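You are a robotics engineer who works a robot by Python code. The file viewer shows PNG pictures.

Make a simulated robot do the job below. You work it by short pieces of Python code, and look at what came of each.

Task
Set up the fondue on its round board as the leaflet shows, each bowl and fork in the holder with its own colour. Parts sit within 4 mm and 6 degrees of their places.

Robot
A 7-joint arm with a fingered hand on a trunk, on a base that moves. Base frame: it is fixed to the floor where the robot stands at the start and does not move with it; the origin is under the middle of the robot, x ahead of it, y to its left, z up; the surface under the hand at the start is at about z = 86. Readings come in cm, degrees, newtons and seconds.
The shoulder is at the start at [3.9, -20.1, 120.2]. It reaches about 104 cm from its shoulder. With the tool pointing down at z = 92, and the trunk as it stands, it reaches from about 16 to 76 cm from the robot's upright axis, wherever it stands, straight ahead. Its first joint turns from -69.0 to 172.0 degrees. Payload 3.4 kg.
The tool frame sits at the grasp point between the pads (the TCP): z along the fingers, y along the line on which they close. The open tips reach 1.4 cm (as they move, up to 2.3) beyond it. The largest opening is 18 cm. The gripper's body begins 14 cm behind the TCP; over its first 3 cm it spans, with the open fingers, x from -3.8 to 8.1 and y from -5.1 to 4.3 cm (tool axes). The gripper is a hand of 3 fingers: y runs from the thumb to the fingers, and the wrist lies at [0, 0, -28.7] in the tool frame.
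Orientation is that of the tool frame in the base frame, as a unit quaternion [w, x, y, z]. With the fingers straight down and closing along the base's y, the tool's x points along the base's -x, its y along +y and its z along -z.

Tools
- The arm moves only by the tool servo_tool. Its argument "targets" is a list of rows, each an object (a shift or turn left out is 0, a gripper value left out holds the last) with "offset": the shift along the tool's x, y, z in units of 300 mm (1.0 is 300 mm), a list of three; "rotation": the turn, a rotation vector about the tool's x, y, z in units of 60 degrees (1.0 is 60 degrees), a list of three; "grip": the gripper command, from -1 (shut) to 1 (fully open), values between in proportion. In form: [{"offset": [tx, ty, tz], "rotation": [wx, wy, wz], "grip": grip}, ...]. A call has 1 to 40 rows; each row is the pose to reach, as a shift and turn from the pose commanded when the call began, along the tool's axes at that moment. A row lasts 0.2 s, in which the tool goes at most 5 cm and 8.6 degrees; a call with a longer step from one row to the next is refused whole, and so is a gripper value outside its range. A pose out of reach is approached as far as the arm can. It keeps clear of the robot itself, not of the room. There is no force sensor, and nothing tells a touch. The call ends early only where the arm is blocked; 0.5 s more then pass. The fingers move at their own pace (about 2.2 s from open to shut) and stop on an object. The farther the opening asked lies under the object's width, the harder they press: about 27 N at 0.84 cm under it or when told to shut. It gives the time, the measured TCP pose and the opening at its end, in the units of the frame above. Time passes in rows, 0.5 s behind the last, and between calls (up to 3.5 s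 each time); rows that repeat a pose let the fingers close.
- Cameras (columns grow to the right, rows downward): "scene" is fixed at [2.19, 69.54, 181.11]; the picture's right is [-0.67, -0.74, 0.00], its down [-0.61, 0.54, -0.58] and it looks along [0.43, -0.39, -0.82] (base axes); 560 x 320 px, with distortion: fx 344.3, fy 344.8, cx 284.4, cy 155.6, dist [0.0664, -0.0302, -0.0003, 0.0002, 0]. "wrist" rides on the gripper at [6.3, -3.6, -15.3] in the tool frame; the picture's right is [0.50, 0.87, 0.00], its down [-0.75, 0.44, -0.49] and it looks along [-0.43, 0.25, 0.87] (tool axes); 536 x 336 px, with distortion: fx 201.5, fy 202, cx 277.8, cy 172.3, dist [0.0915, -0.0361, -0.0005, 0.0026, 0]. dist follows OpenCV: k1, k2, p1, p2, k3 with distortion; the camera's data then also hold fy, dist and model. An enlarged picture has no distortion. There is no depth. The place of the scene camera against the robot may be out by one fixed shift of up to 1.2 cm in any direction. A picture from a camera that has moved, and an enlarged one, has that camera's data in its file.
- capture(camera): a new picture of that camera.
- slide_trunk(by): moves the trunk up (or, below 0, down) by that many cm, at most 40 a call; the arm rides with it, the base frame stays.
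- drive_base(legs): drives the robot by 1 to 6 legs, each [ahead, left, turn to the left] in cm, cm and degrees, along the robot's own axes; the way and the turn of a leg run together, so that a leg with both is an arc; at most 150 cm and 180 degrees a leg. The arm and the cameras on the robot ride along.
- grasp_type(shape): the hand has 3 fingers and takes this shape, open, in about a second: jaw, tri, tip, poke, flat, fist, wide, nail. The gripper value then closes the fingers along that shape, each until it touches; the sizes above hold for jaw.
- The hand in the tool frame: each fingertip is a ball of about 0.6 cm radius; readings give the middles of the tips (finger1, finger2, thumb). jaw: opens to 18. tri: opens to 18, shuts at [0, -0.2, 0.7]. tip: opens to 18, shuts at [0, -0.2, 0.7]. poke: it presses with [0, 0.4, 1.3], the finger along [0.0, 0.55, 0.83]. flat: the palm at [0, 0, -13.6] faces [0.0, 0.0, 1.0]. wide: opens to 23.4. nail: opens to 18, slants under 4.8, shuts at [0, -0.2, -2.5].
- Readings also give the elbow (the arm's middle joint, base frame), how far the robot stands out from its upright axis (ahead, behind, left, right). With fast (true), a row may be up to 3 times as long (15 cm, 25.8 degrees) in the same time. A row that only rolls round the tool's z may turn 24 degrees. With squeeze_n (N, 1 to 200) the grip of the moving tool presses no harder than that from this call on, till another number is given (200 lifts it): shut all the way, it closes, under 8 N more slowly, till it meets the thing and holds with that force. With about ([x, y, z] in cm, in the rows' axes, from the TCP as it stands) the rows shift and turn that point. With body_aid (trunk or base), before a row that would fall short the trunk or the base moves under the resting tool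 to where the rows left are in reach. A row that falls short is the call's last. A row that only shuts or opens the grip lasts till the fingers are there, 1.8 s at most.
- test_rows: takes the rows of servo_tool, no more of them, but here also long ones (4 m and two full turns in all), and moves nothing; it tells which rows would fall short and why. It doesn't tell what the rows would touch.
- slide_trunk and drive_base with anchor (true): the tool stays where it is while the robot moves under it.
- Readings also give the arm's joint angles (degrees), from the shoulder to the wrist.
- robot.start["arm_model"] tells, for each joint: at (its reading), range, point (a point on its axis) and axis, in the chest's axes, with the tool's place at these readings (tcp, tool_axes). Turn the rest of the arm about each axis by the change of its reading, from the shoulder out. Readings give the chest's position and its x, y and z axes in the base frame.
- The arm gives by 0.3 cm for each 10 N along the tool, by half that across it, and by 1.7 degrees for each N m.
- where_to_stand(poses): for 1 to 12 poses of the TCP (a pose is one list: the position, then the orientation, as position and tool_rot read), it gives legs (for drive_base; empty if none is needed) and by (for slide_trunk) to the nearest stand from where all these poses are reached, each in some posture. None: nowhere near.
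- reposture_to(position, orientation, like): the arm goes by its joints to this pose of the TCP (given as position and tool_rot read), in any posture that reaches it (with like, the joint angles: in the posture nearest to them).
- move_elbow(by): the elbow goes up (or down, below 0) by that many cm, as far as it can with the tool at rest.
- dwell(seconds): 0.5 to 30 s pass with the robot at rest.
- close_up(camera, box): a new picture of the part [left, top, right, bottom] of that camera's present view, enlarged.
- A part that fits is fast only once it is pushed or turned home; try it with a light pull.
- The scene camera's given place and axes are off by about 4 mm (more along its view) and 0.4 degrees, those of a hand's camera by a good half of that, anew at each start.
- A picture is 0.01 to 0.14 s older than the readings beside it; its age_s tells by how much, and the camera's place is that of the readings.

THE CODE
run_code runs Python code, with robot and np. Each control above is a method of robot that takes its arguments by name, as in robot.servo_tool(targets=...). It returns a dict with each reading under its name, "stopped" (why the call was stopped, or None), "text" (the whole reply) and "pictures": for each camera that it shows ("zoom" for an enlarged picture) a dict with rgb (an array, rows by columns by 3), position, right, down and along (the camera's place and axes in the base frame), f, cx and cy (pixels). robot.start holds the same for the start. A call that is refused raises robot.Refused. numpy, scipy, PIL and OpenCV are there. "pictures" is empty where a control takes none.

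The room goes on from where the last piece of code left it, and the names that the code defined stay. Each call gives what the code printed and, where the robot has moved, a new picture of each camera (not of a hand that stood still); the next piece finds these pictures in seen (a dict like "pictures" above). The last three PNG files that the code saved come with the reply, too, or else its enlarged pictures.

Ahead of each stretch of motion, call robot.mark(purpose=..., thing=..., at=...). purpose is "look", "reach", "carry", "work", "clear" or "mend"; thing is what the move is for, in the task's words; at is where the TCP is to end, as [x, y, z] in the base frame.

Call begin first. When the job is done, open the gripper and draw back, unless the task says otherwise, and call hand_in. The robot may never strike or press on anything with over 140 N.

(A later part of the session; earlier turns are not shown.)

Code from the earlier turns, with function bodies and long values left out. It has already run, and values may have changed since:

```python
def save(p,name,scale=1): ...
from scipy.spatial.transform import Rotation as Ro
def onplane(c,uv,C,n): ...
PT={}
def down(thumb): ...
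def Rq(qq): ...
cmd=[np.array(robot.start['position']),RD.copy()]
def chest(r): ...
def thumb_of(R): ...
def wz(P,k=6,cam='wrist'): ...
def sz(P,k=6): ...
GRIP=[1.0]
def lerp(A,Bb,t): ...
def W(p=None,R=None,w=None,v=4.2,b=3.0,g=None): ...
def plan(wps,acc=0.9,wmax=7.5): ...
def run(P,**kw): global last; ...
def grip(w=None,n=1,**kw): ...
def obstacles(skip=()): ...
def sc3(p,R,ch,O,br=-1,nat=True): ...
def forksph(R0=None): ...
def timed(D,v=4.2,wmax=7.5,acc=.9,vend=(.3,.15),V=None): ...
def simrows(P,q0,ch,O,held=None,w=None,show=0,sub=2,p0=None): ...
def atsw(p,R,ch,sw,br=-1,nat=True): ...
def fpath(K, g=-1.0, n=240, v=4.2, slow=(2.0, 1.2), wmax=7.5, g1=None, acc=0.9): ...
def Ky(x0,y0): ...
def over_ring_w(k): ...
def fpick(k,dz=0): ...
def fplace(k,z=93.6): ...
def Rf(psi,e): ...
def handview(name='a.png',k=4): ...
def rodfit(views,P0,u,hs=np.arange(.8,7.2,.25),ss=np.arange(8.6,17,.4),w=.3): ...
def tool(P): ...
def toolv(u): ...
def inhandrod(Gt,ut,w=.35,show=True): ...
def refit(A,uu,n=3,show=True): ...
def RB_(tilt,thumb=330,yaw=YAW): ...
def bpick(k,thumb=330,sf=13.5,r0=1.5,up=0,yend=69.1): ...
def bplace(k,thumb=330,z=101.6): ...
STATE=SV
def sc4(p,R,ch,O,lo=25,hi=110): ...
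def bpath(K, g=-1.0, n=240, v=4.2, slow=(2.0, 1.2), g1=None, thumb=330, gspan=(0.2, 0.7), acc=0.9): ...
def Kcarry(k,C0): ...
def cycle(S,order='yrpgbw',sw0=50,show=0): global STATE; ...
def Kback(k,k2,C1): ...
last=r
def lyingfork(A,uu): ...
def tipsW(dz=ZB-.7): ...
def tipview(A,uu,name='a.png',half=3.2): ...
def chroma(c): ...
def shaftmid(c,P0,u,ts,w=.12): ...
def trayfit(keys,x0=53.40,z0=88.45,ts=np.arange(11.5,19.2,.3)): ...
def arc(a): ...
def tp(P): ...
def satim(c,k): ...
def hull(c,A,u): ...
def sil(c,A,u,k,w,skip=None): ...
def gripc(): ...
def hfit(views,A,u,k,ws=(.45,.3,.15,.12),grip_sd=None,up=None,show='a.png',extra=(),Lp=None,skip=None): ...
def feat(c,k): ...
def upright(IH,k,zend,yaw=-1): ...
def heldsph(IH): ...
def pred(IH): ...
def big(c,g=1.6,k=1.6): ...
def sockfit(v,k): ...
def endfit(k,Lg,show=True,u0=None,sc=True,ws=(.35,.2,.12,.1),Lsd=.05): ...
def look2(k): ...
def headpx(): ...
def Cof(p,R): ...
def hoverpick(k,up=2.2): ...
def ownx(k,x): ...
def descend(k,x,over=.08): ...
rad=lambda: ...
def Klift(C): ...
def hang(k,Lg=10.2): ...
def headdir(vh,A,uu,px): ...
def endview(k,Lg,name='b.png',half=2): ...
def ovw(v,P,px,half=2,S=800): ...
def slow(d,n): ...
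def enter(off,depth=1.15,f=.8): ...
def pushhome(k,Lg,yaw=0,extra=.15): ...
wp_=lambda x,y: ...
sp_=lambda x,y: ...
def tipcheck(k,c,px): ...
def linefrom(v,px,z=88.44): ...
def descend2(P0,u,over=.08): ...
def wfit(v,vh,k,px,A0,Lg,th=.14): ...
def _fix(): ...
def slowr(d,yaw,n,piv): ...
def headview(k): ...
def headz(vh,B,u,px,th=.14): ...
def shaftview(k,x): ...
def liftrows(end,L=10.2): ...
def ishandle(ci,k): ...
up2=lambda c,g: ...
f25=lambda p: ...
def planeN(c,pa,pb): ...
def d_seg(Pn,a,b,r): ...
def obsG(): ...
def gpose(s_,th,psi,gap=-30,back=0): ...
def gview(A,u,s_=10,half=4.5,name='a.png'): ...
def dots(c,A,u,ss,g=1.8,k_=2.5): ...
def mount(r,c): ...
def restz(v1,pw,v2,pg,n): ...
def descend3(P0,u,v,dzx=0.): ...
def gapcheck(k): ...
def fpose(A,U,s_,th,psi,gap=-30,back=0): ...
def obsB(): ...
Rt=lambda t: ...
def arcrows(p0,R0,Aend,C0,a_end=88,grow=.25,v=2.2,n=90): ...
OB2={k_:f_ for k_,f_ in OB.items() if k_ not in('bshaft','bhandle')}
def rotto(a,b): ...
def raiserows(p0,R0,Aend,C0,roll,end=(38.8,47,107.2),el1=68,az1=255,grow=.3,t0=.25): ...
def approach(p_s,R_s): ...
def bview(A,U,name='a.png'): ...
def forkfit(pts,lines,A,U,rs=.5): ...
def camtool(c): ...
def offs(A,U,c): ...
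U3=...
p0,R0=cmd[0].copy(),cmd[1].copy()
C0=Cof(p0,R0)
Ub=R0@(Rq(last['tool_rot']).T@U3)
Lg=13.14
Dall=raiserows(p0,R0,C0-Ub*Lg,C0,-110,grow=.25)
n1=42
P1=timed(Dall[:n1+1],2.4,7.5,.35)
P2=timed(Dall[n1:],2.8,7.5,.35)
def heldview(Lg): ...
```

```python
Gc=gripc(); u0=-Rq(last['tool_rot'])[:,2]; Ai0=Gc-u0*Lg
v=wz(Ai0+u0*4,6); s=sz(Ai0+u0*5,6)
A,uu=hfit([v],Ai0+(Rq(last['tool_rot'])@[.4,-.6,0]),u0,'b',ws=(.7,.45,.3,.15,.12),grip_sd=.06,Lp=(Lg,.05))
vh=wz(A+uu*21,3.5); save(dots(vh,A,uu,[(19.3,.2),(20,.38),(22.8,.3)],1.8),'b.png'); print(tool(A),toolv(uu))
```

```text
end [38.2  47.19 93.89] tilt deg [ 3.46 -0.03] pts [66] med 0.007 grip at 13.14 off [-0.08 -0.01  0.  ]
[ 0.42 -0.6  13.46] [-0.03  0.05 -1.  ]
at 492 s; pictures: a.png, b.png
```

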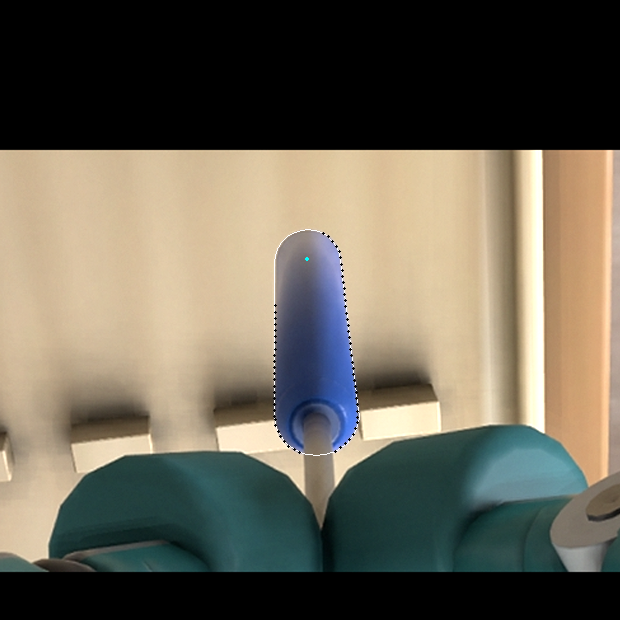

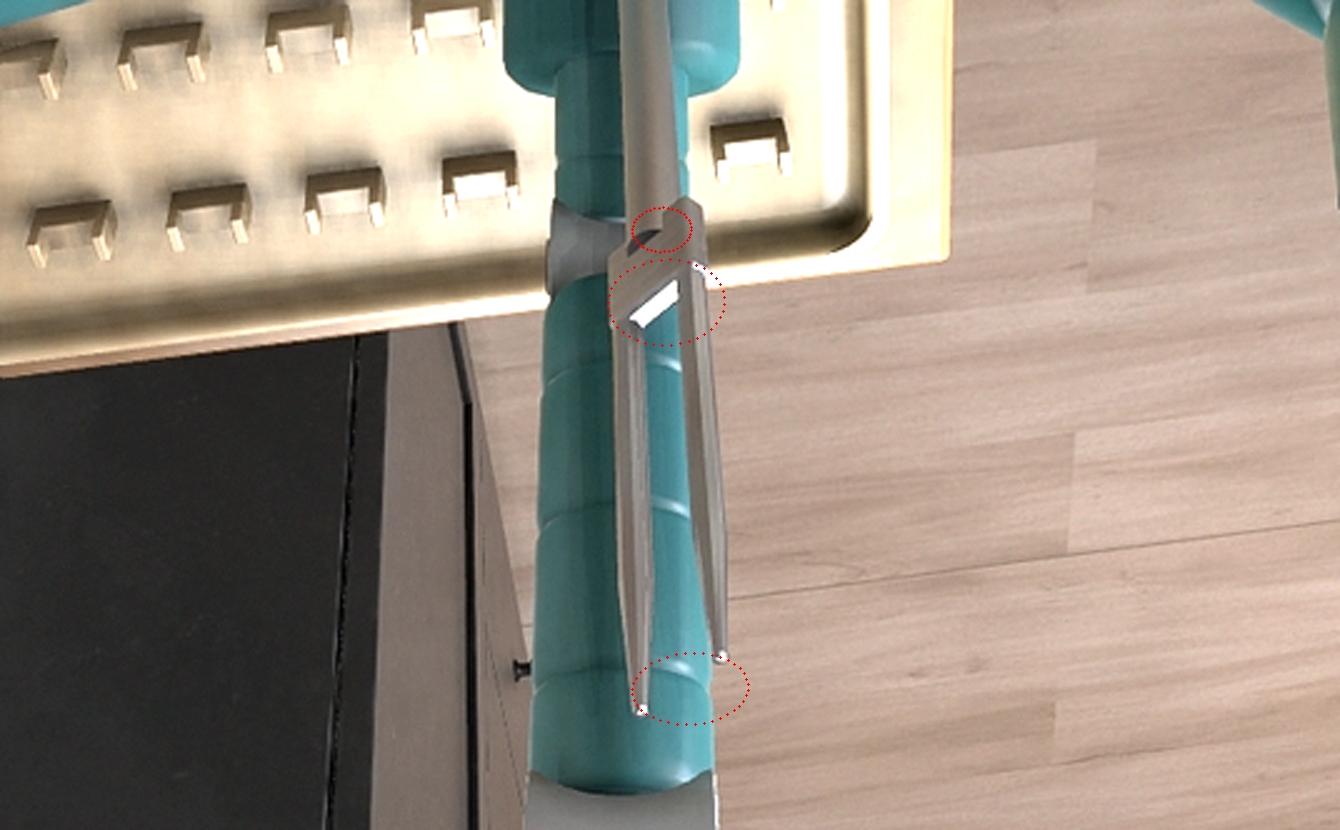

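```python
def prongs(vh,A,uu,px):
    T=onplane(vh,f25(px),A+uu*22.8,uu); e=T[0]-T[1]; print('prongs %.1f spread %.2f'%(np.degrees(np.arctan2(e[1],e[0])),np.linalg.norm(e)),T.mean(0)-A-uu*22.8); return e/np.linalg.norm(e)
e=prongs(vh,A,uu,[[641,711],[721,658]])
IH=dict(A=tool(A),u=toolv(uu),e=toolv(e)); ph,Rh=upright(IH,'b',92.15,yaw=-1); print(ph,np.degrees(Ro.from_matrix(Rh@cmd[1].T).as_rotvec()),thumb_of(Rh))
Rm=lerp((ph,cmd[1],0),(ph,Rh,0),.75)[1]
wp=[W([35.8,27,107.3],Rm,v=3.0,b=5),W(ph+[0,2.0,1.4],Rh,v=2.6,b=1.2),W(ph,Rh,v=1.0)]
P=plan(wp,acc=.42); qd,res,inf=simrows(P,last['joint angles'],chest(last),obstacles(),heldsph(IH),.3,show=2); print(tp(P))
```

```text
prongs 40.6 spread 0.59 [ 0.04 -0.04 -0.  ]
[ 35.94  16.13 105.63] [ -1.34  -3.26 -41.56] -77.43558693754628
    0 [ 39.  46. 108.] z [-0.1  0.1 -1. ] x [-0.6 -0.8 -0. ] [ 79  12 -85  88  84 -89 -61] sw 81 E [ 27.  11. 136.] trayL/held 6.9, table/held 7.5 
    2 [ 38.  44. 108.] z [-0.1  0.1 -1. ] x [-0.6 -0.8 -0. ] [ 79  15 -85  92  84 -89 -56] sw 81 E [ 27.   8. 136.] trayL/held 6.8, table/held 7.5 
    4 [ 38.  40. 107.] z [-0.1  0.1 -1. ] x [-0.7 -0.7 -0. ] [ 78  22 -85  99  83 -89 -50] sw 81 E [ 26.   4. 136.] trayL/held 6.8, table/held 7.4 
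    6 [ 37.  35. 107.] z [-0.   0.1 -1. ] x [-0.8 -0.6 -0. ] [ 77  30 -85 108  81 -88 -41] sw 82 E [ 25.  -1. 136.] trayL/held 6.7, table/held 7.4 
    8 [ 36.  29. 107.] z [-0.   0.1 -1. ] x [-0.9 -0.4 -0. ] [ 76  39 -84 115  80 -88 -34] sw 82 E [ 22.  -7. 136.] bbowl/held 6.8, table/held 7.3 
    10 [ 36.  24. 107.] z [ 0.   0.1 -1. ] x [-0.9 -0.3 -0. ] [ 75  47 -84 120  79 -87 -30] sw 83 E [ 20. -11. 136.] bbowl/held 3.1, board/held 5.6 
    12 [ 36.  20. 107.] z [ 0.   0.1 -1. ] x [-1.  -0.2 -0. ] [ 74  52 -84 122  79 -86 -28] sw 84 E [ 17. -14. 136.] bbowl/held 2.1, bS/held 3.1 
    14 [ 36.  17. 106.] z [ 0.   0.1 -1. ] x [-1.  -0.2 -0. ] [ 73  55 -84 122  78 -85 -29] sw 85 E [ 16. -16. 136.] bS/held 1.5, bbowl/held 2.4 
    16 [ 36.  16. 106.] z [ 0.   0.1 -1. ] x [-1.  -0.2 -0. ] [ 73  56 -84 122  77 -84 -30] sw 86 E [ 15. -16. 136.] bS/held 0.8, bbowl/held 2.7 
17 rows; bS/held@16 0.8, bbowl/held@12 2.1, board/held@16 3.9, table/held@16 5.6, pot/pad@16 5.6, pbowl/held@16 6.1 | fails 0 margin 22 body 24 maxstep 4 q [ 73  56 -84 122  77 -84 -30] sw 86
every row is in reach
at 492 s; pictures: scene, wrist
```

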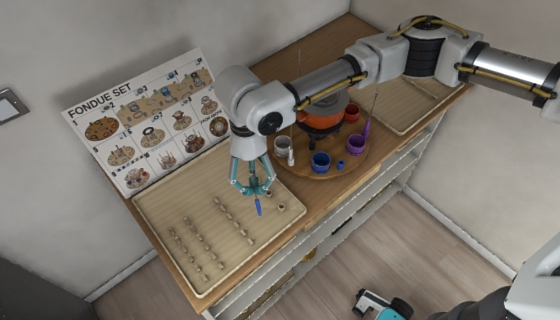

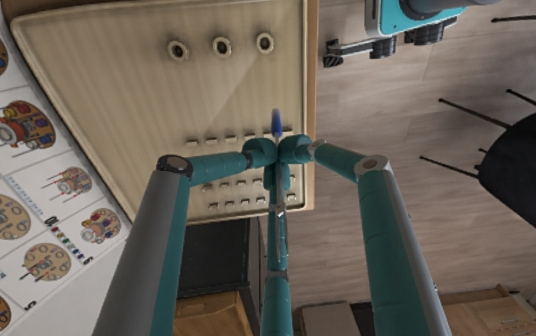

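```python
robot.mark(purpose='carry',thing='blue fork',at=[float(a) for a in ph-[0,0,4.0]])
run(P); print(rad()); v,s,Sc,Ai=endview('b',Lg)
A,uu=pred(IH); vh=wz(A+uu*21,3.5); save(dots(vh,A,uu,[(22.8,.3)],1.8),'c.png')
```

```text
t 495.7 stop None p [ 36.27  15.99 105.84] open 0.18 q [ 72  55 -83 122  76 -85 -29] elbow [ 16. -16. 136.] base [-15.9, 30.48, 6.9]
   err [ 0.33 -0.14  0.21] rot err [-0.18 -0.23 -0.24] swivel 85 trunk 0.6
[0.7, 0.61, 0.49]
wloc [] shift(base) [0. 0. 0.] turn [0. 0. 0.] res 0.000
socket outer [ 0.13  0.11 -0.06] 81 0.032  inner [0.07 0.09 0.  ] 77 0.020
height over the rim 1.06
at 496 s; pictures: scene, wrist, b.png, c.png
```

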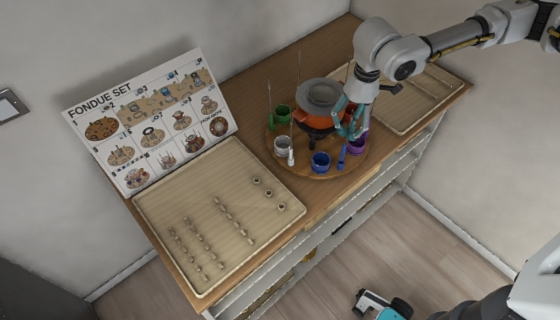

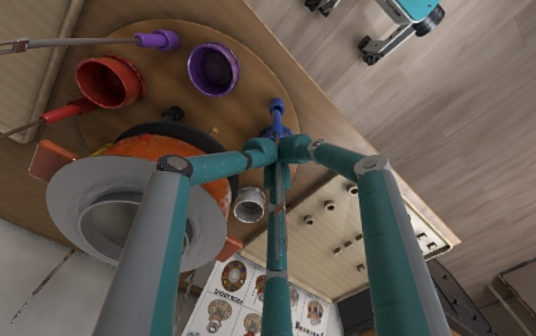

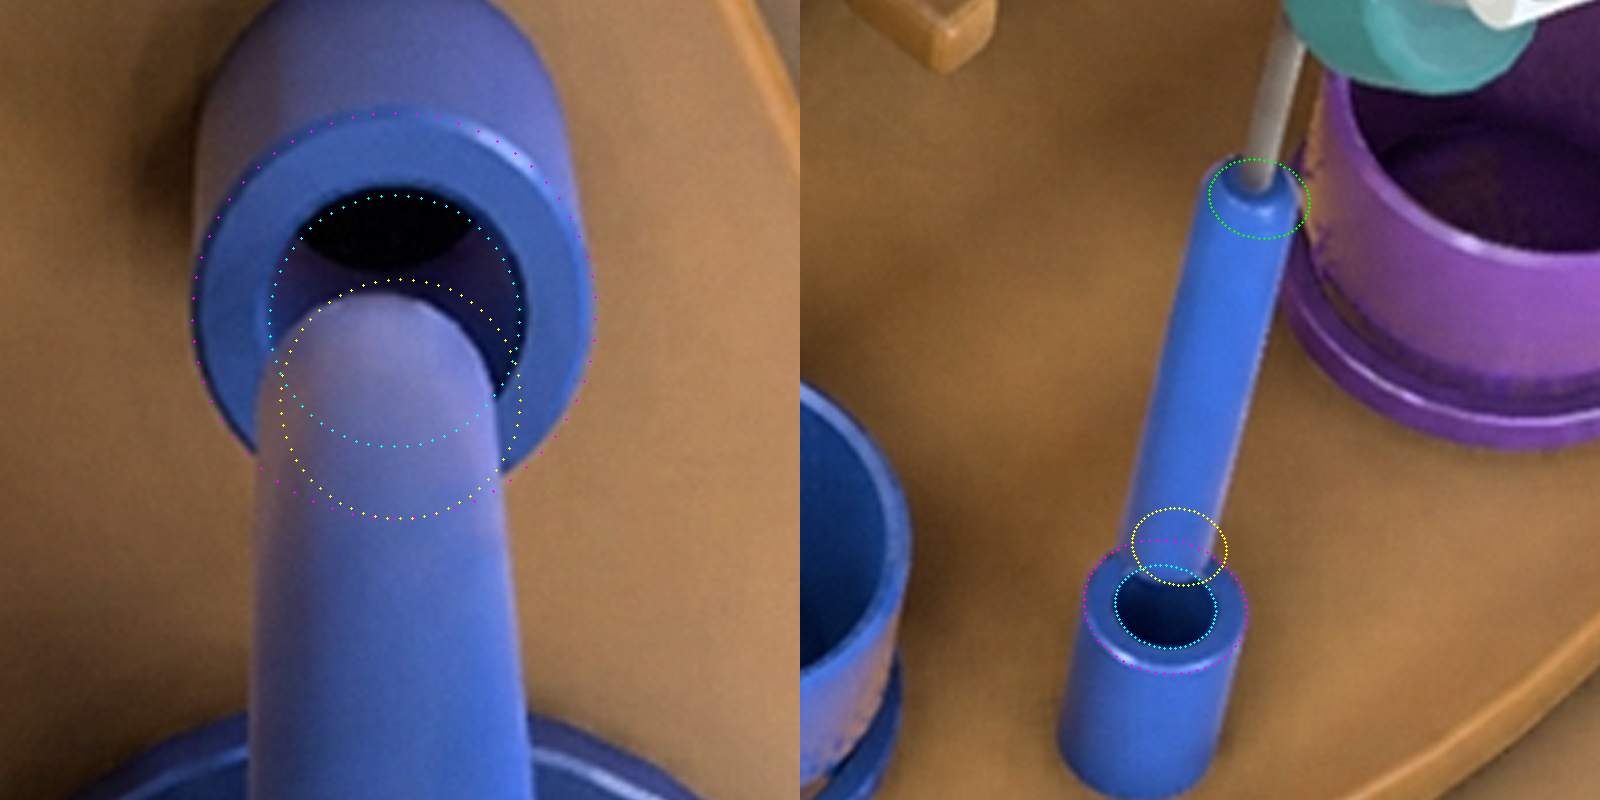

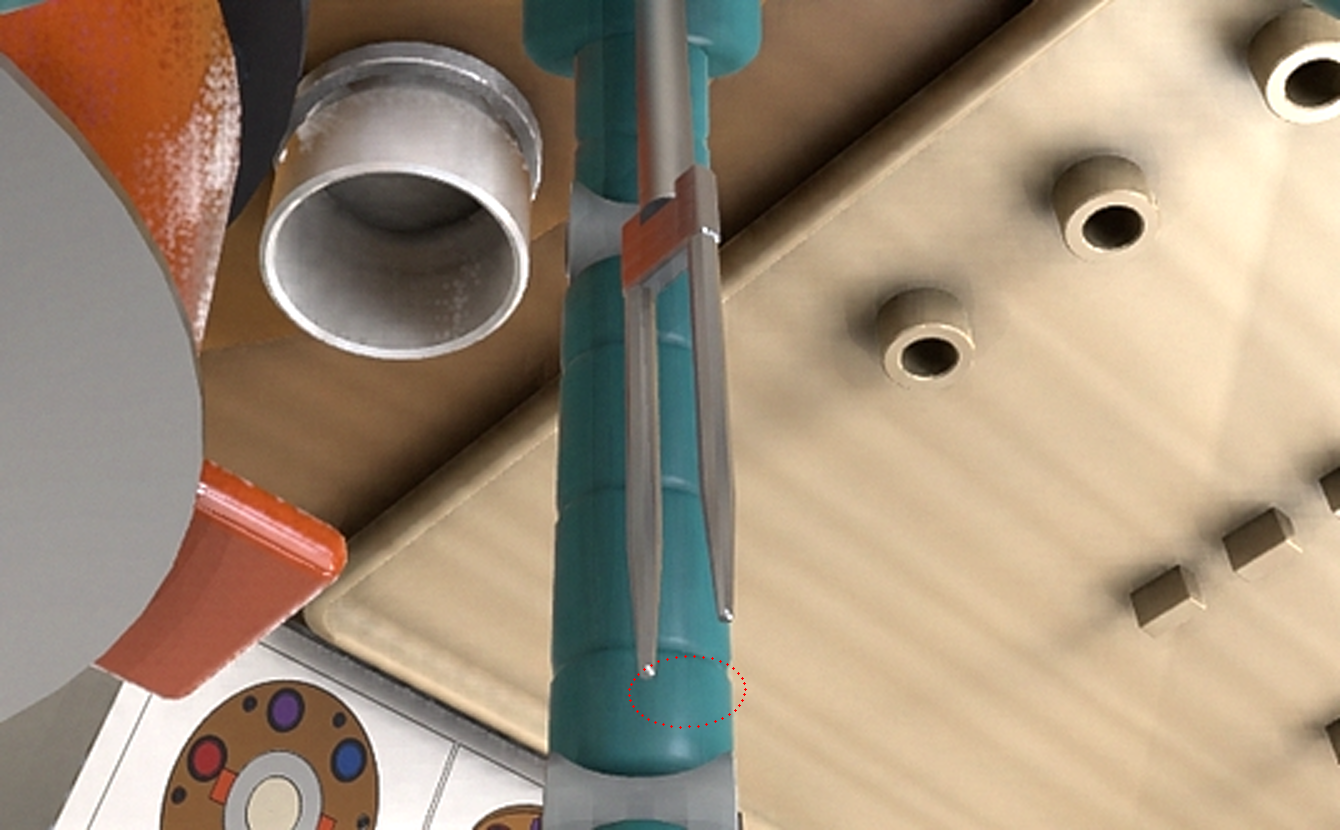

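```python
e=prongs(vh,A,uu,[[649,672],[727,616]])
off=ovw(v,Ai+[0,0,.3],[378,418]); print(off)
slow([-off[0],-off[1],-.7],4); print(rad()); v,s,Sc,Ai=endview('b',Lg)
```

```text
prongs 0.6 spread 0.59 [-0.29 -0.27 -0.  ]
[ 0.14 -0.02  0.  ]
t 496.9 stop None p [ 36.01  16.34 104.67] open 0.18 q [ 71  55 -84 122  75 -85 -28] elbow [ 15. -16. 136.] base [-15.9, 30.48, 6.9]
   err [ 0.21  0.19 -0.26] rot err [-0.18 -0.23 -0.24] swivel 85 trunk 0.6
[0.7, 0.61, 0.49]
wloc [] shift(base) [0. 0. 0.] turn [0. 0. 0.] res 0.000
socket outer [ 0.07  0.05 -0.06] 62 0.023  inner [ 0.08 -0.01  0.  ] 69 0.036
height over the rim -0.11
at 497 s; pictures: scene, wrist, b.png
```

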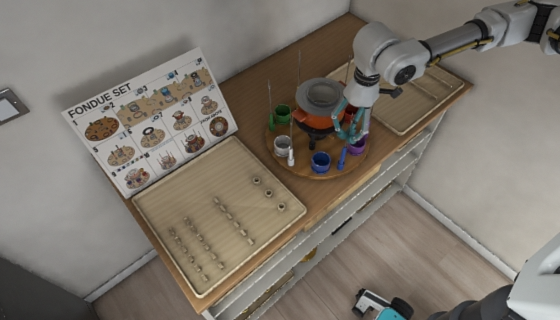

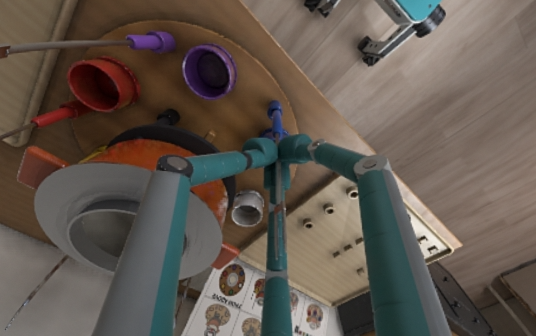

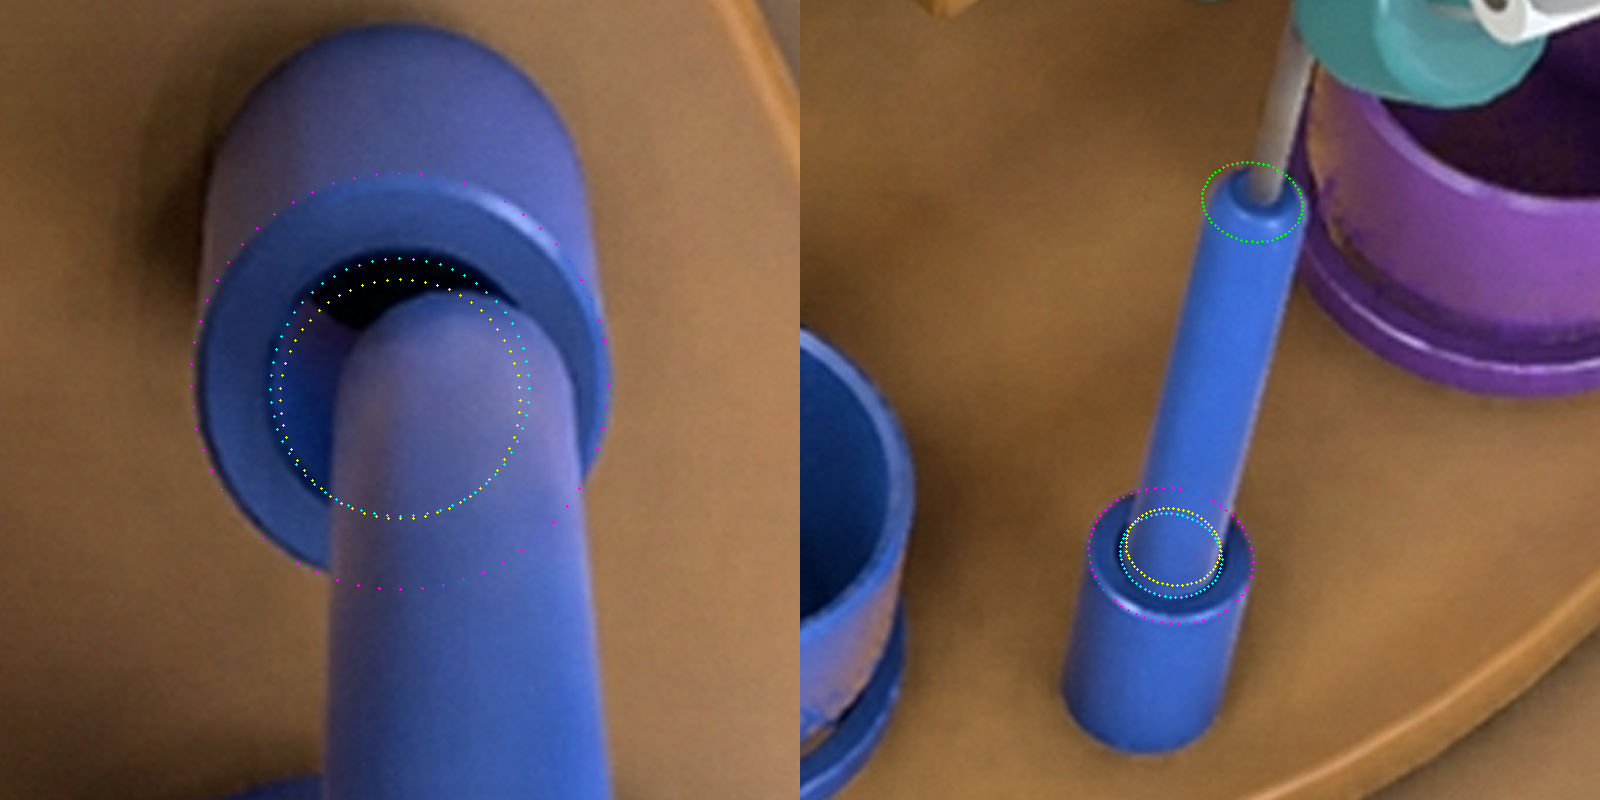

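```python
off=ovw(v,Ai+[0,0,.3],[456,410]); print(off)
slow([-off[0]*.9,-off[1]*.9,.06],4); print(rad()); v,s,Sc,Ai=endview('b',Lg)
```

```text
[-0.15  0.24  0.  ]
t 498.2 stop None p [ 36.05  15.9  104.82] open 0.18 q [ 71  56 -84 122  75 -85 -29] elbow [ 15. -16. 136.] base [-15.9, 30.48, 6.9]
   err [ 0.12 -0.03 -0.17] rot err [-0.19 -0.12 -0.12] swivel 85 trunk 0.6
[0.79, 0.63, 0.49]
wloc [] shift(base) [0. 0. 0.] turn [0. 0. 0.] res 0.000
socket outer [ 0.09  0.08 -0.06] 76 0.031  inner [0.05 0.11 0.  ] 74 0.026
height over the rim 0.04
at 498 s; pictures: scene, wrist, b.png
```

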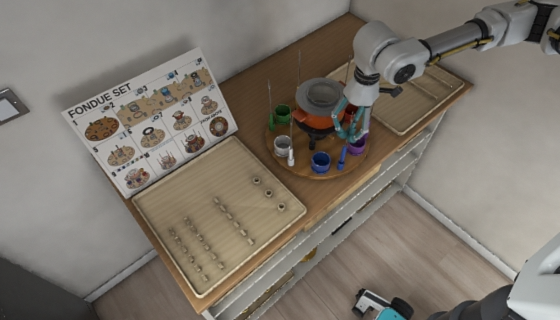

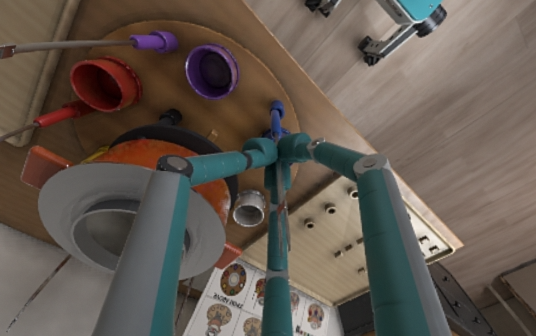

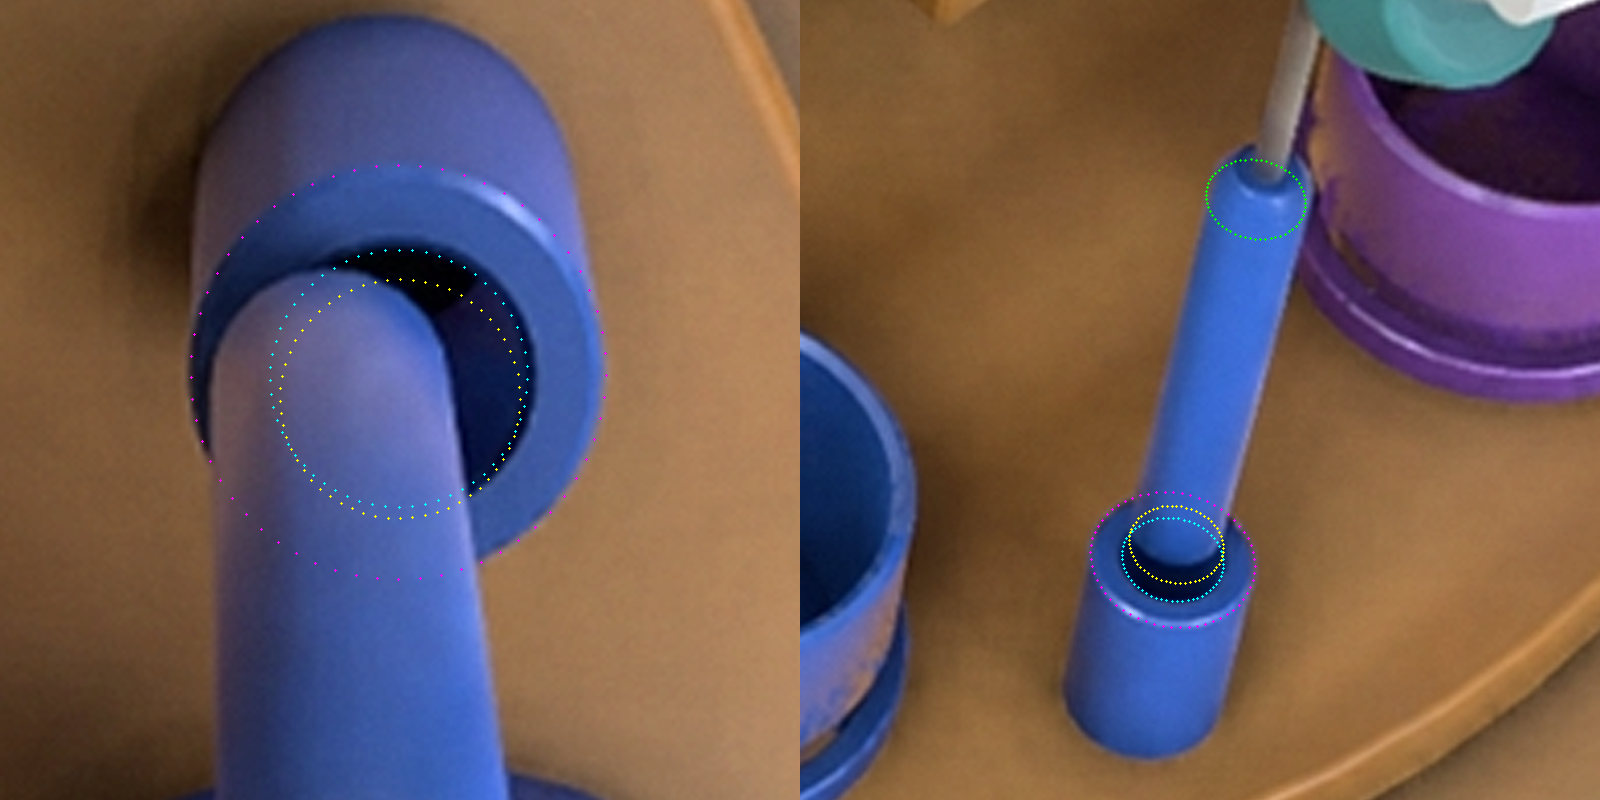

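```python
off=ovw(v,Ai+[0,0,.3],[327,393]); print(off)
slow([-off[0]*.62,-off[1]*.62,0],4); print(rad()); v,s,Sc,Ai=endview('b',Lg)
```

```text
[ 0.22 -0.3   0.  ]
t 499.2 stop None p [ 36.04  16.28 104.9 ] open 0.08 q [ 71  55 -84 122  75 -85 -29] elbow [ 16. -16. 136.] base [-15.9, 30.48, 6.9]
   err [ 0.24  0.17 -0.09] rot err [-0.19 -0.12 -0.12] swivel 85 trunk 0.6
[0.79, 0.69, 0.49]
wloc [] shift(base) [0. 0. 0.] turn [0. 0. 0.] res 0.000
socket outer [ 0.12  0.11 -0.06] 71 0.027  inner [0.08 0.13 0.  ] 60 0.031
height over the rim 0.13
at 499 s; pictures: scene, wrist, b.png
```

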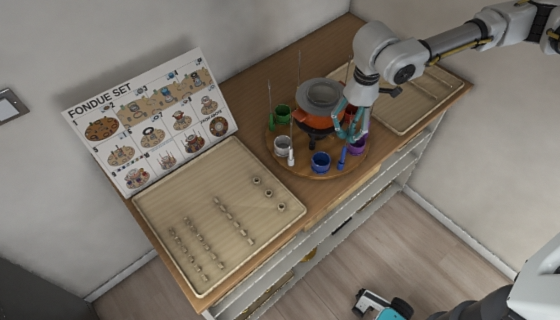

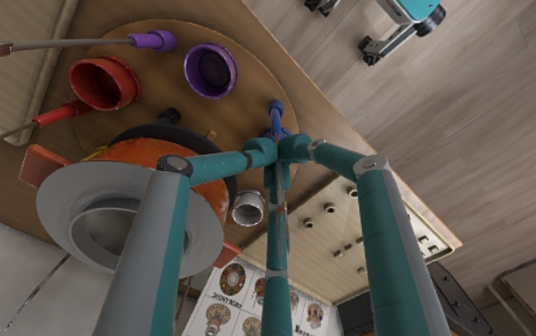

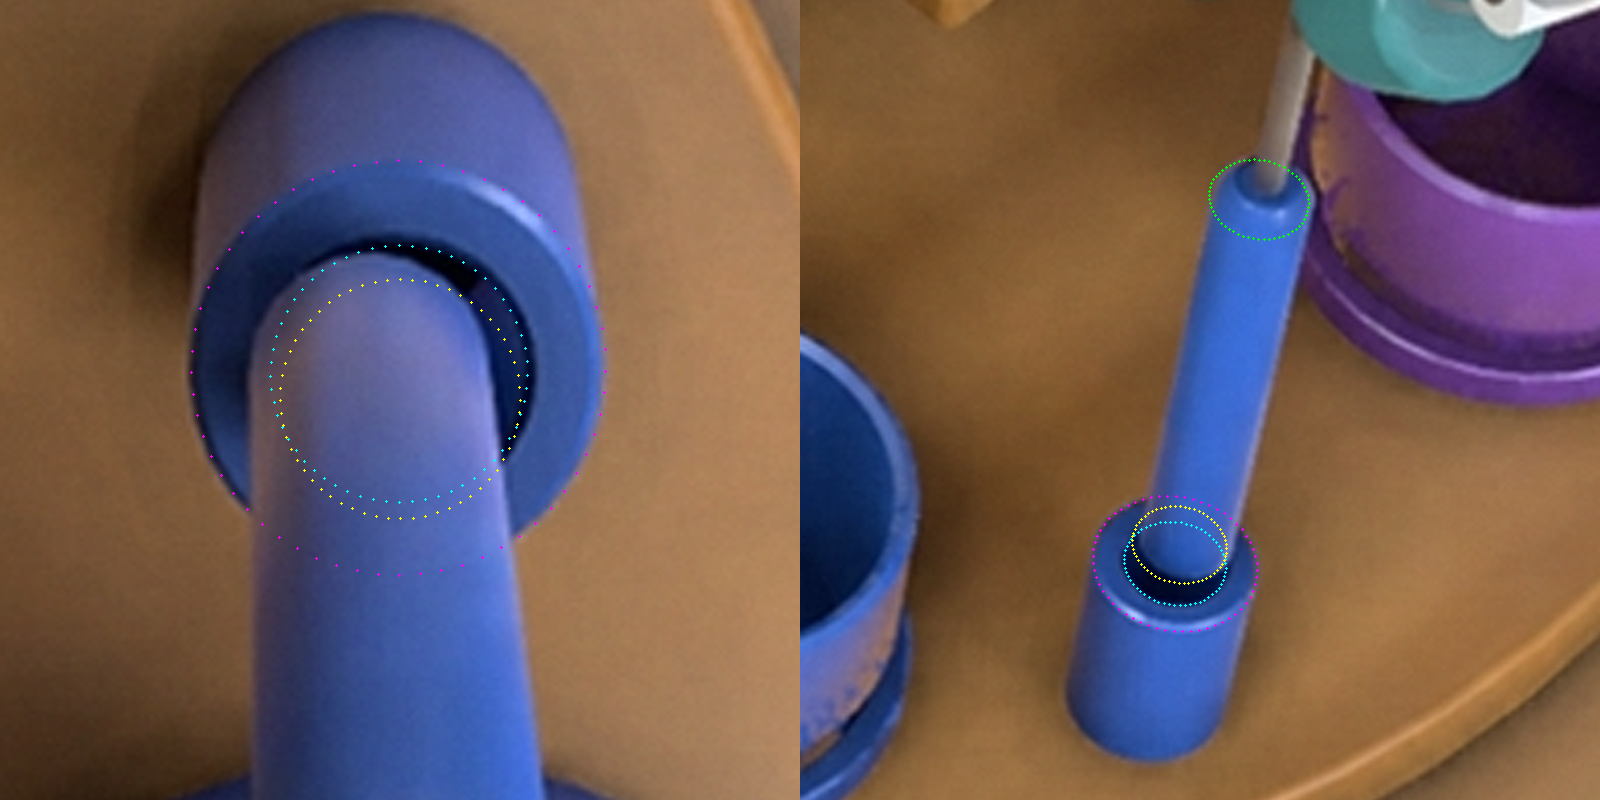

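```python
off=ovw(v,Ai+[0,0,.3],[369,375]); print(off)
c0=cmd[0].copy(); d=np.array([-off[0],-off[1],0])*.75
run([(c0+d*a+[0,0,-b],cmd[1].copy(),-1.) for a,b in((.3,0),(.75,.02),(1,.08),(1,.2),(1,.3))]); print(rad()); v,s,Sc,Ai=endview('b',Lg)
```

```text
[ 0.01 -0.2   0.  ]
t 500.4 stop None p [ 36.01  16.24 104.67] open 0.08 q [ 71  55 -84 122  75 -85 -28] elbow [ 16. -16. 136.] base [-15.9, 30.48, 6.9]
   err [ 0.22 -0.02 -0.02] rot err [-0.19 -0.12 -0.12] swivel 85 trunk 0.6
[0.79, 0.69, 0.49]
wloc [] shift(base) [0. 0. 0.] turn [0. 0. 0.] res 0.000
socket outer [ 0.12 -0.04 -0.06] 61 0.021  inner [ 0.09 -0.06  0.  ] 71 0.028
height over the rim -0.10
at 500 s; pictures: scene, wrist, b.png
```

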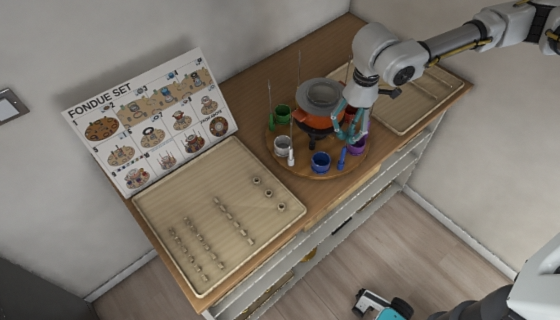

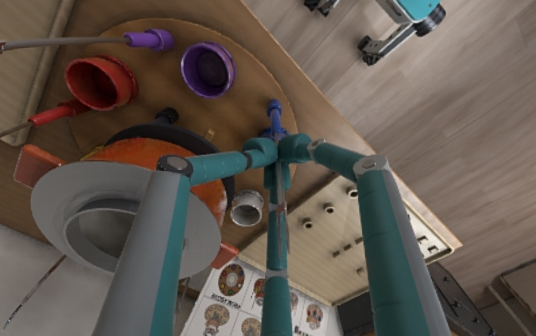

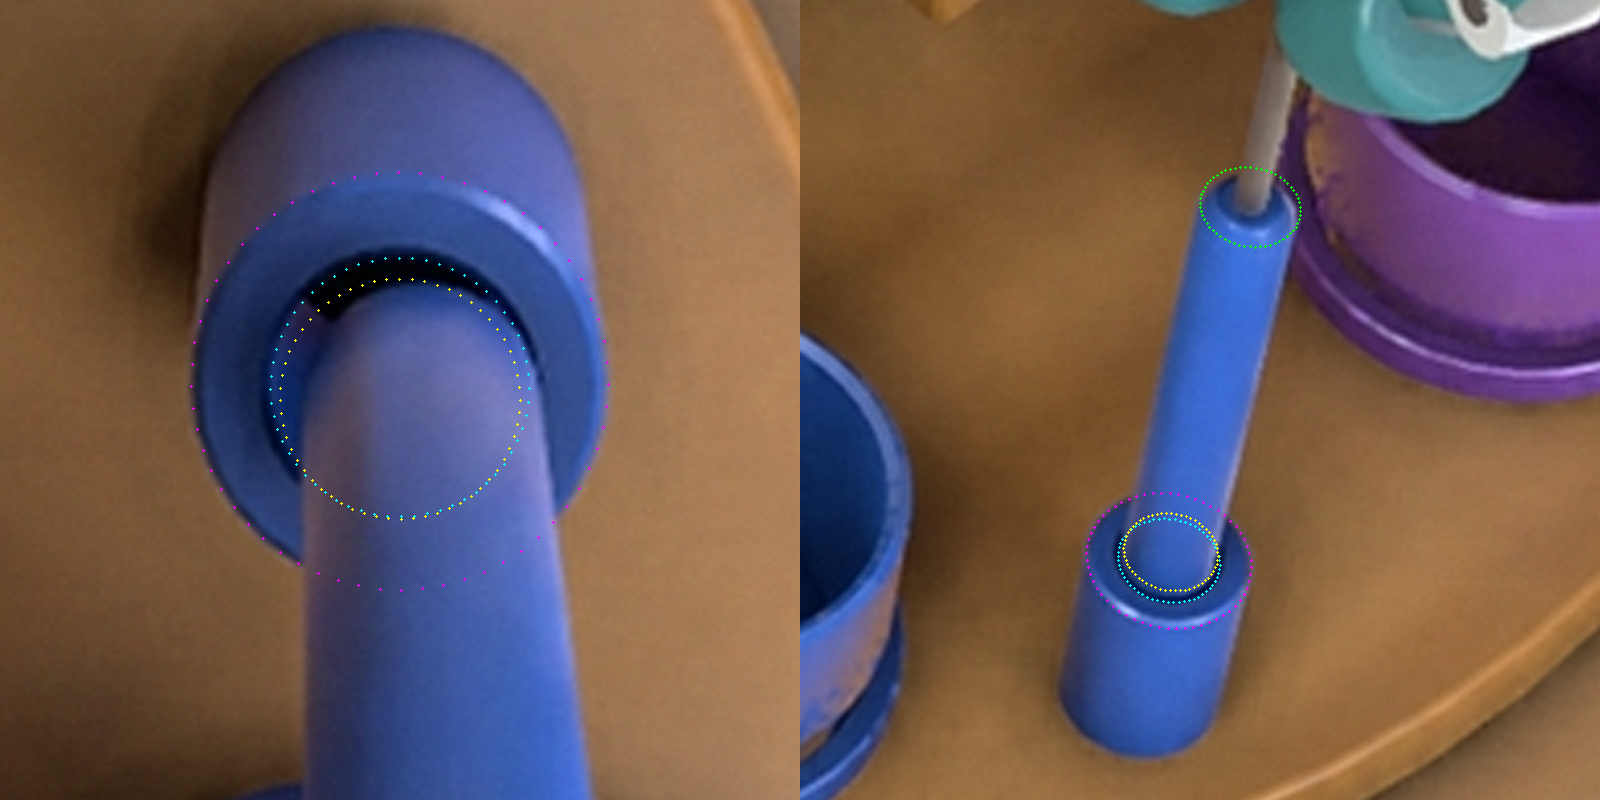

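```python
import inspect
off=ovw(v,Ai+[0,0,.3],[424,402]); print(off)
robot.mark(purpose='carry',thing='blue fork',at=[36.0,16.2,103.5])
enter(off,f=.5); look2('b')
print(last['fingertips'])
```

```text
[-0.07  0.1   0.  ]
t 501.9 stop None p [ 36.    16.05 103.65] open 0.12 q [ 70  55 -84 122  74 -84 -29] elbow [ 15. -16. 135.] base [-15.9, 30.48, 6.9]
   err [ 0.17 -0.17  0.11] rot err [-0.19 -0.12 -0.12] swivel 85 trunk 0.6
[[0.56, 0.42, 0.67], [-0.61, 0.39, 0.63], [0.01, -0.49, 0.69]]
at 502 s; pictures: scene, wrist, a.png
```

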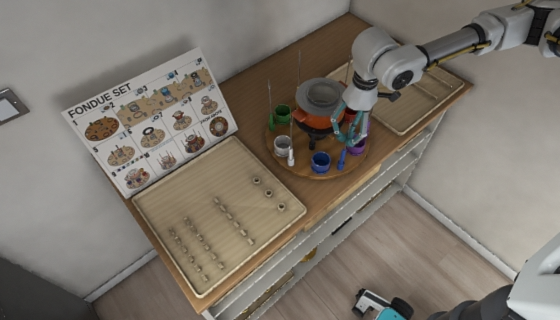

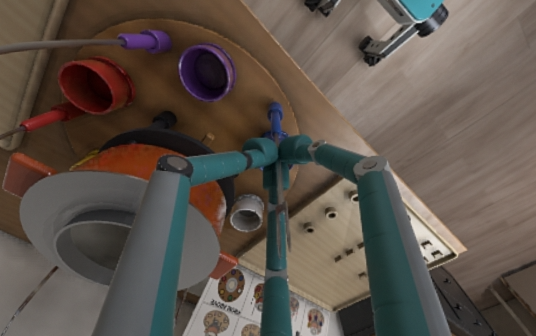

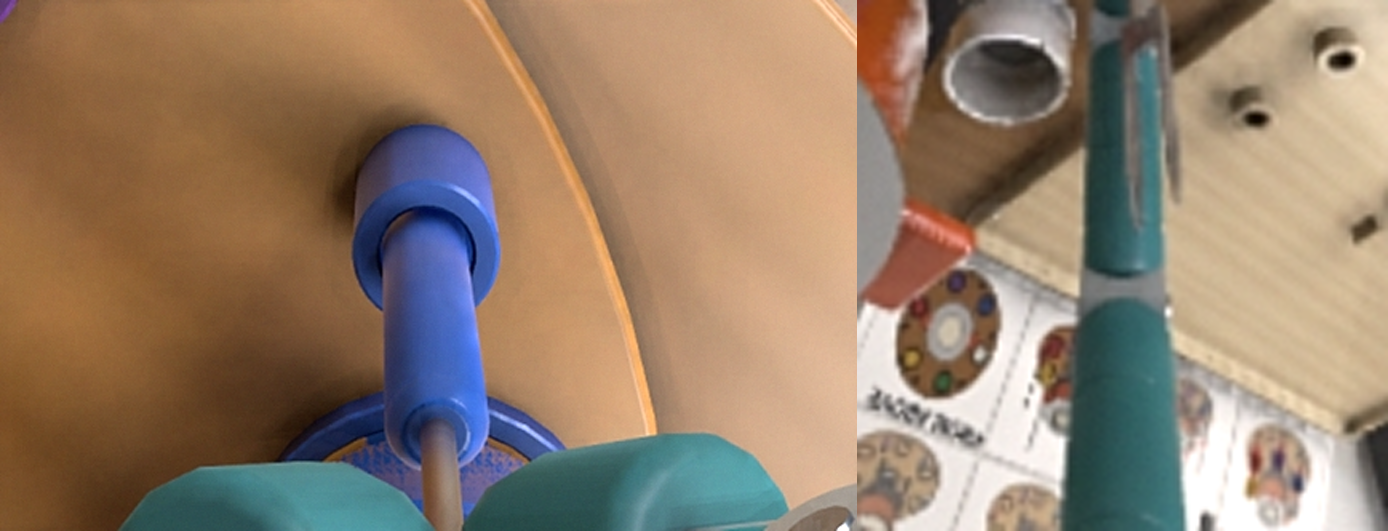

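```python
robot.mark(purpose='work',thing='blue fork',at=[36.0,16.2,101.5])
pushhome('b',Lg,yaw=0)
print(last['fingertips'])
```

```text
wloc [] shift(base) [0. 0. 0.] turn [0. 0. 0.] res 0.000
push [-0.03 -0.01 -2.12]
t 503.1 stop None p [ 35.9   16.25 101.52] open 0.09 q [ 68  55 -85 121  72 -82 -29] elbow [ 16. -16. 134.] base [-15.89, 30.48, 6.9]
   err [0.11 0.04 0.09] rot err [ 0.05 -0.2  -0.12] swivel 85 trunk 0.6
[[0.56, 0.42, 0.67], [-0.61, 0.39, 0.63], [0.01, -0.49, 0.69]]
at 503 s; pictures: scene, wrist, a.png
```

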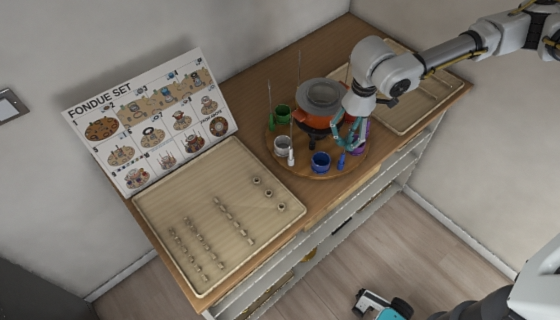

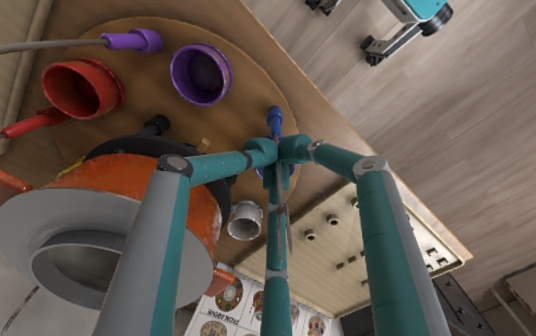

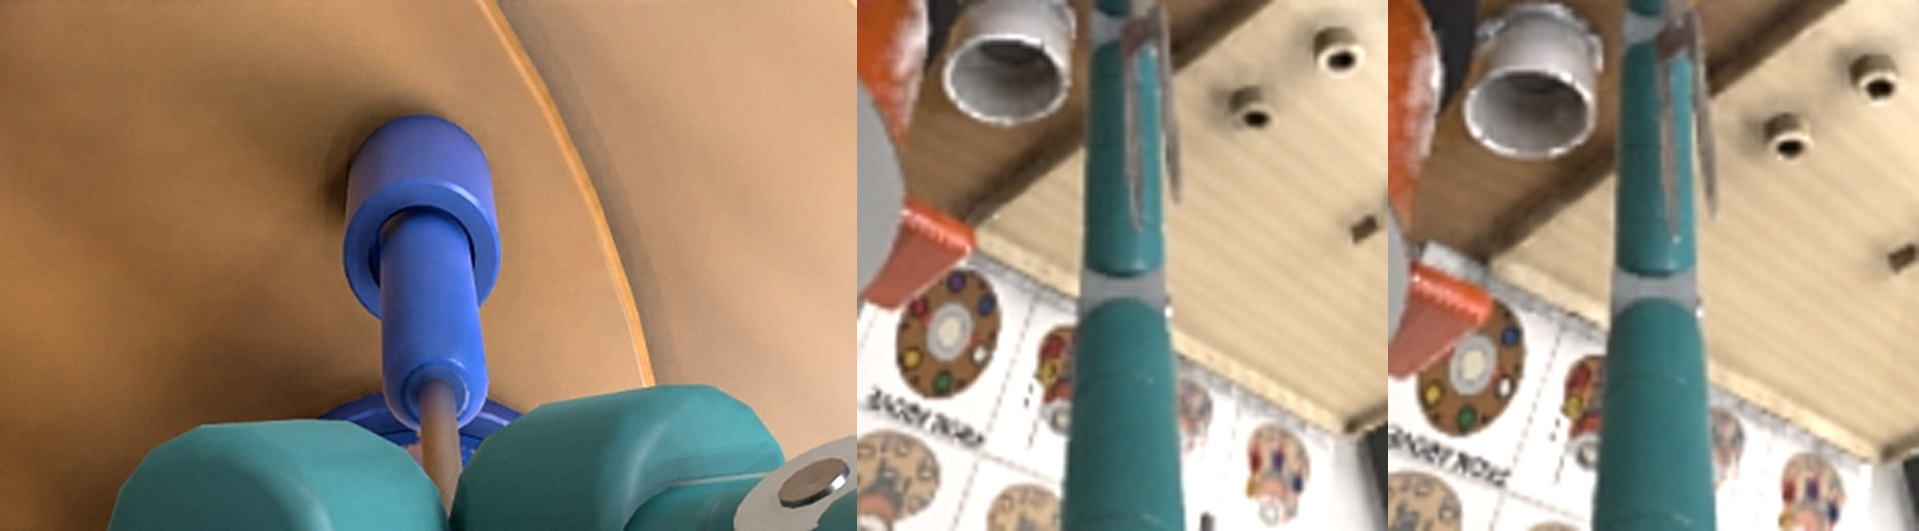

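```python
robot.mark(purpose='clear',thing='blue fork',at=[35.9,16.25,101.5])
grip(2.6); STATE['fork']['b']='set'
look2('b')
R=cmd[1]; print(R.round(2)); tips=np.array(last['fingertips'])@Rq(last['tool_rot']).T+np.array(last['position']); print(tips.round(2), PT['bS'])
for t in tips: d=t[:2]-PT['bS'][:2]; print(np.degrees(np.arctan2(d[1],d[0]))%360, np.linalg.norm(d))
```

```text
t 504.4 stop None p [ 35.75  16.18 101.39] open 2.59 q [ 68  55 -85 121  72 -82 -29] elbow [ 15. -16. 134.] base [-15.9, 30.48, 6.9]
   err [-0.04 -0.03 -0.04] rot err [-0.2  -0.   -0.12] swivel 85 trunk 0.6
   tips [[1.67, 0.95, 0.67], [-1.71, 0.89, 0.74], [0.0, -1.91, 0.64]]
[[-0.98 -0.22  0.02]
 [-0.22  0.97  0.06]
 [-0.03  0.05 -1.  ]]
[[ 33.93  16.78 100.71]
 [ 37.24  17.45 100.75]
 [ 36.18  14.35 100.66]] [35.96 16.21 91.29]
164.19335855422557 2.110811031332668
44.0867221805598 1.7866958137472553
276.5806827399442 1.8714866299056023
at 504 s; pictures: scene, wrist, a.png
```

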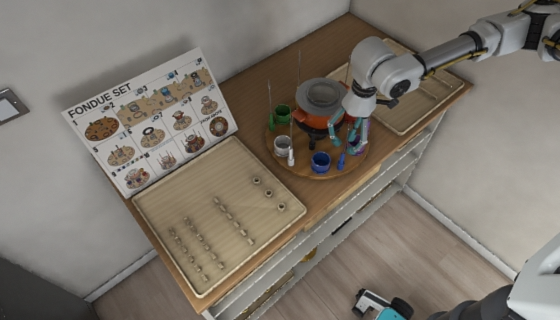

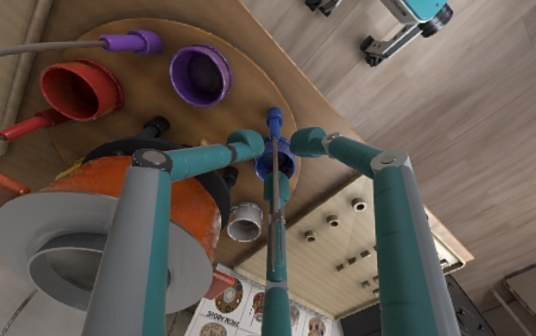

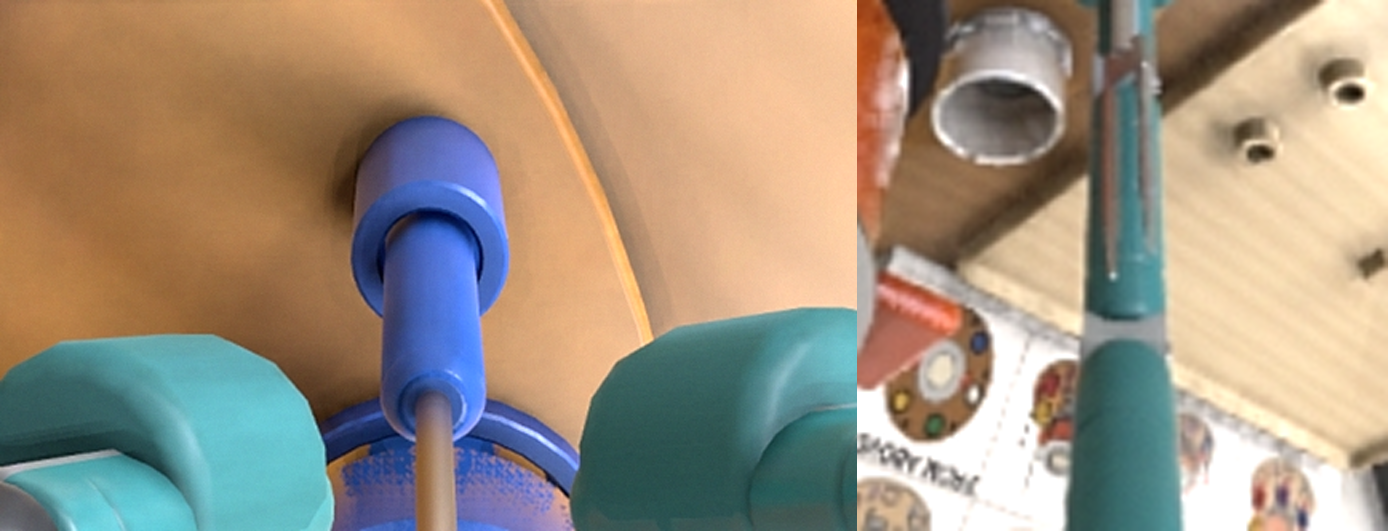

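```python
c=robot.capture(camera='wrist')['pictures']['wrist']
vh=wz(PT['bS']+[0,0,18],5); save(big(vh,2),'a.png'); print(vh['rgb'].shape)
p0=cmd[0].copy(); R=cmd[1].copy()
u=np.array([np.cos(np.radians(164)),np.sin(np.radians(164)),0])
ctr=np.r_[PT['bS'][:2]-tips.mean(0)[:2],0]; print(ctr)
wp=[W(p0+ctr+[0,0,2.5],v=2.5,b=1.0),W(p0+ctr+u*7+[0,0,5.5],v=3.2,b=3),W(p0+u*11+[0,0,17],down(0) if False else R,g=1.,v=4.2)]
P=plan(wp)
_=simrows(P,last['joint angles'],chest(last),obstacles(),show=2,p0=(p0,R,GRIP[0]))
print(tp(P))
```

```text
(332, 536, 3)
[0.18 0.01 0.  ]
    0 [ 36.  16. 102.] z [ 0.   0.1 -1. ] x [-1.  -0.2 -0. ] [ 68  55 -85 120  73 -82 -30] sw 85 E [ 15. -16. 134.] bfork/dist 0.7, pot/mid 5.2 
    2 [ 35.  16. 104.] z [ 0.   0.1 -1. ] x [-1.  -0.2 -0. ] [ 70  56 -84 122  75 -84 -29] sw 85 E [ 15. -16. 135.] bfork/dist 0.5, pot/pad 6.1 
    4 [ 31.  18. 106.] z [ 0.   0.1 -1. ] x [-1.  -0.2 -0. ] [ 71  57 -83 130  75 -86 -23] sw 84 E [ 15. -17. 136.] bfork/pad 2.3, pot/pad 9.8 
    6 [ 29.  18. 109.] z [ 0.   0.1 -1. ] x [-1.  -0.2 -0. ] [ 73  58 -82 136  78 -89 -19] sw 84 E [ 14. -18. 137.] bfork/pad 5.0, pot/pad 12.7 
    8 [ 27.  19. 113.] z [ 0.   0.1 -1. ] x [-1.  -0.2 -0. ] [ 77  58 -78 139  85 -92 -16] sw 83 E [ 15. -18. 139.] bfork/pad 6.9, pfork/pad 13.9 
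    10 [ 26.  19. 117.] z [ 0.   0.1 -1. ] x [-1.  -0.2 -0. ] [ 81  58 -75 141  91 -95 -13] sw 83 E [ 15. -18. 140.] bfork/pad 10.0, pfork/pad 14.2 
    12 [ 25.  19. 118.] z [ 0.   0.1 -1. ] x [-1.  -0.2 -0. ] [ 82  58 -74 142  94 -96 -12] sw 82 E [ 15. -17. 141.] bfork/dist 11.2, pfork/pad 14.5 
13 rows; bfork/dist@2 0.5, pot/mid@0 5.2, stand/pad@0 7.3, pfork/prox@0 8.2, collar/mid@0 8.5, bbowl/pad@0 8.6 | fails 0 margin 2 body 15 maxstep 4 q [ 82  58 -74 142  94 -96 -12] sw 82
every row is in reach
at 504 s; pictures: scene, wrist, a.png
```

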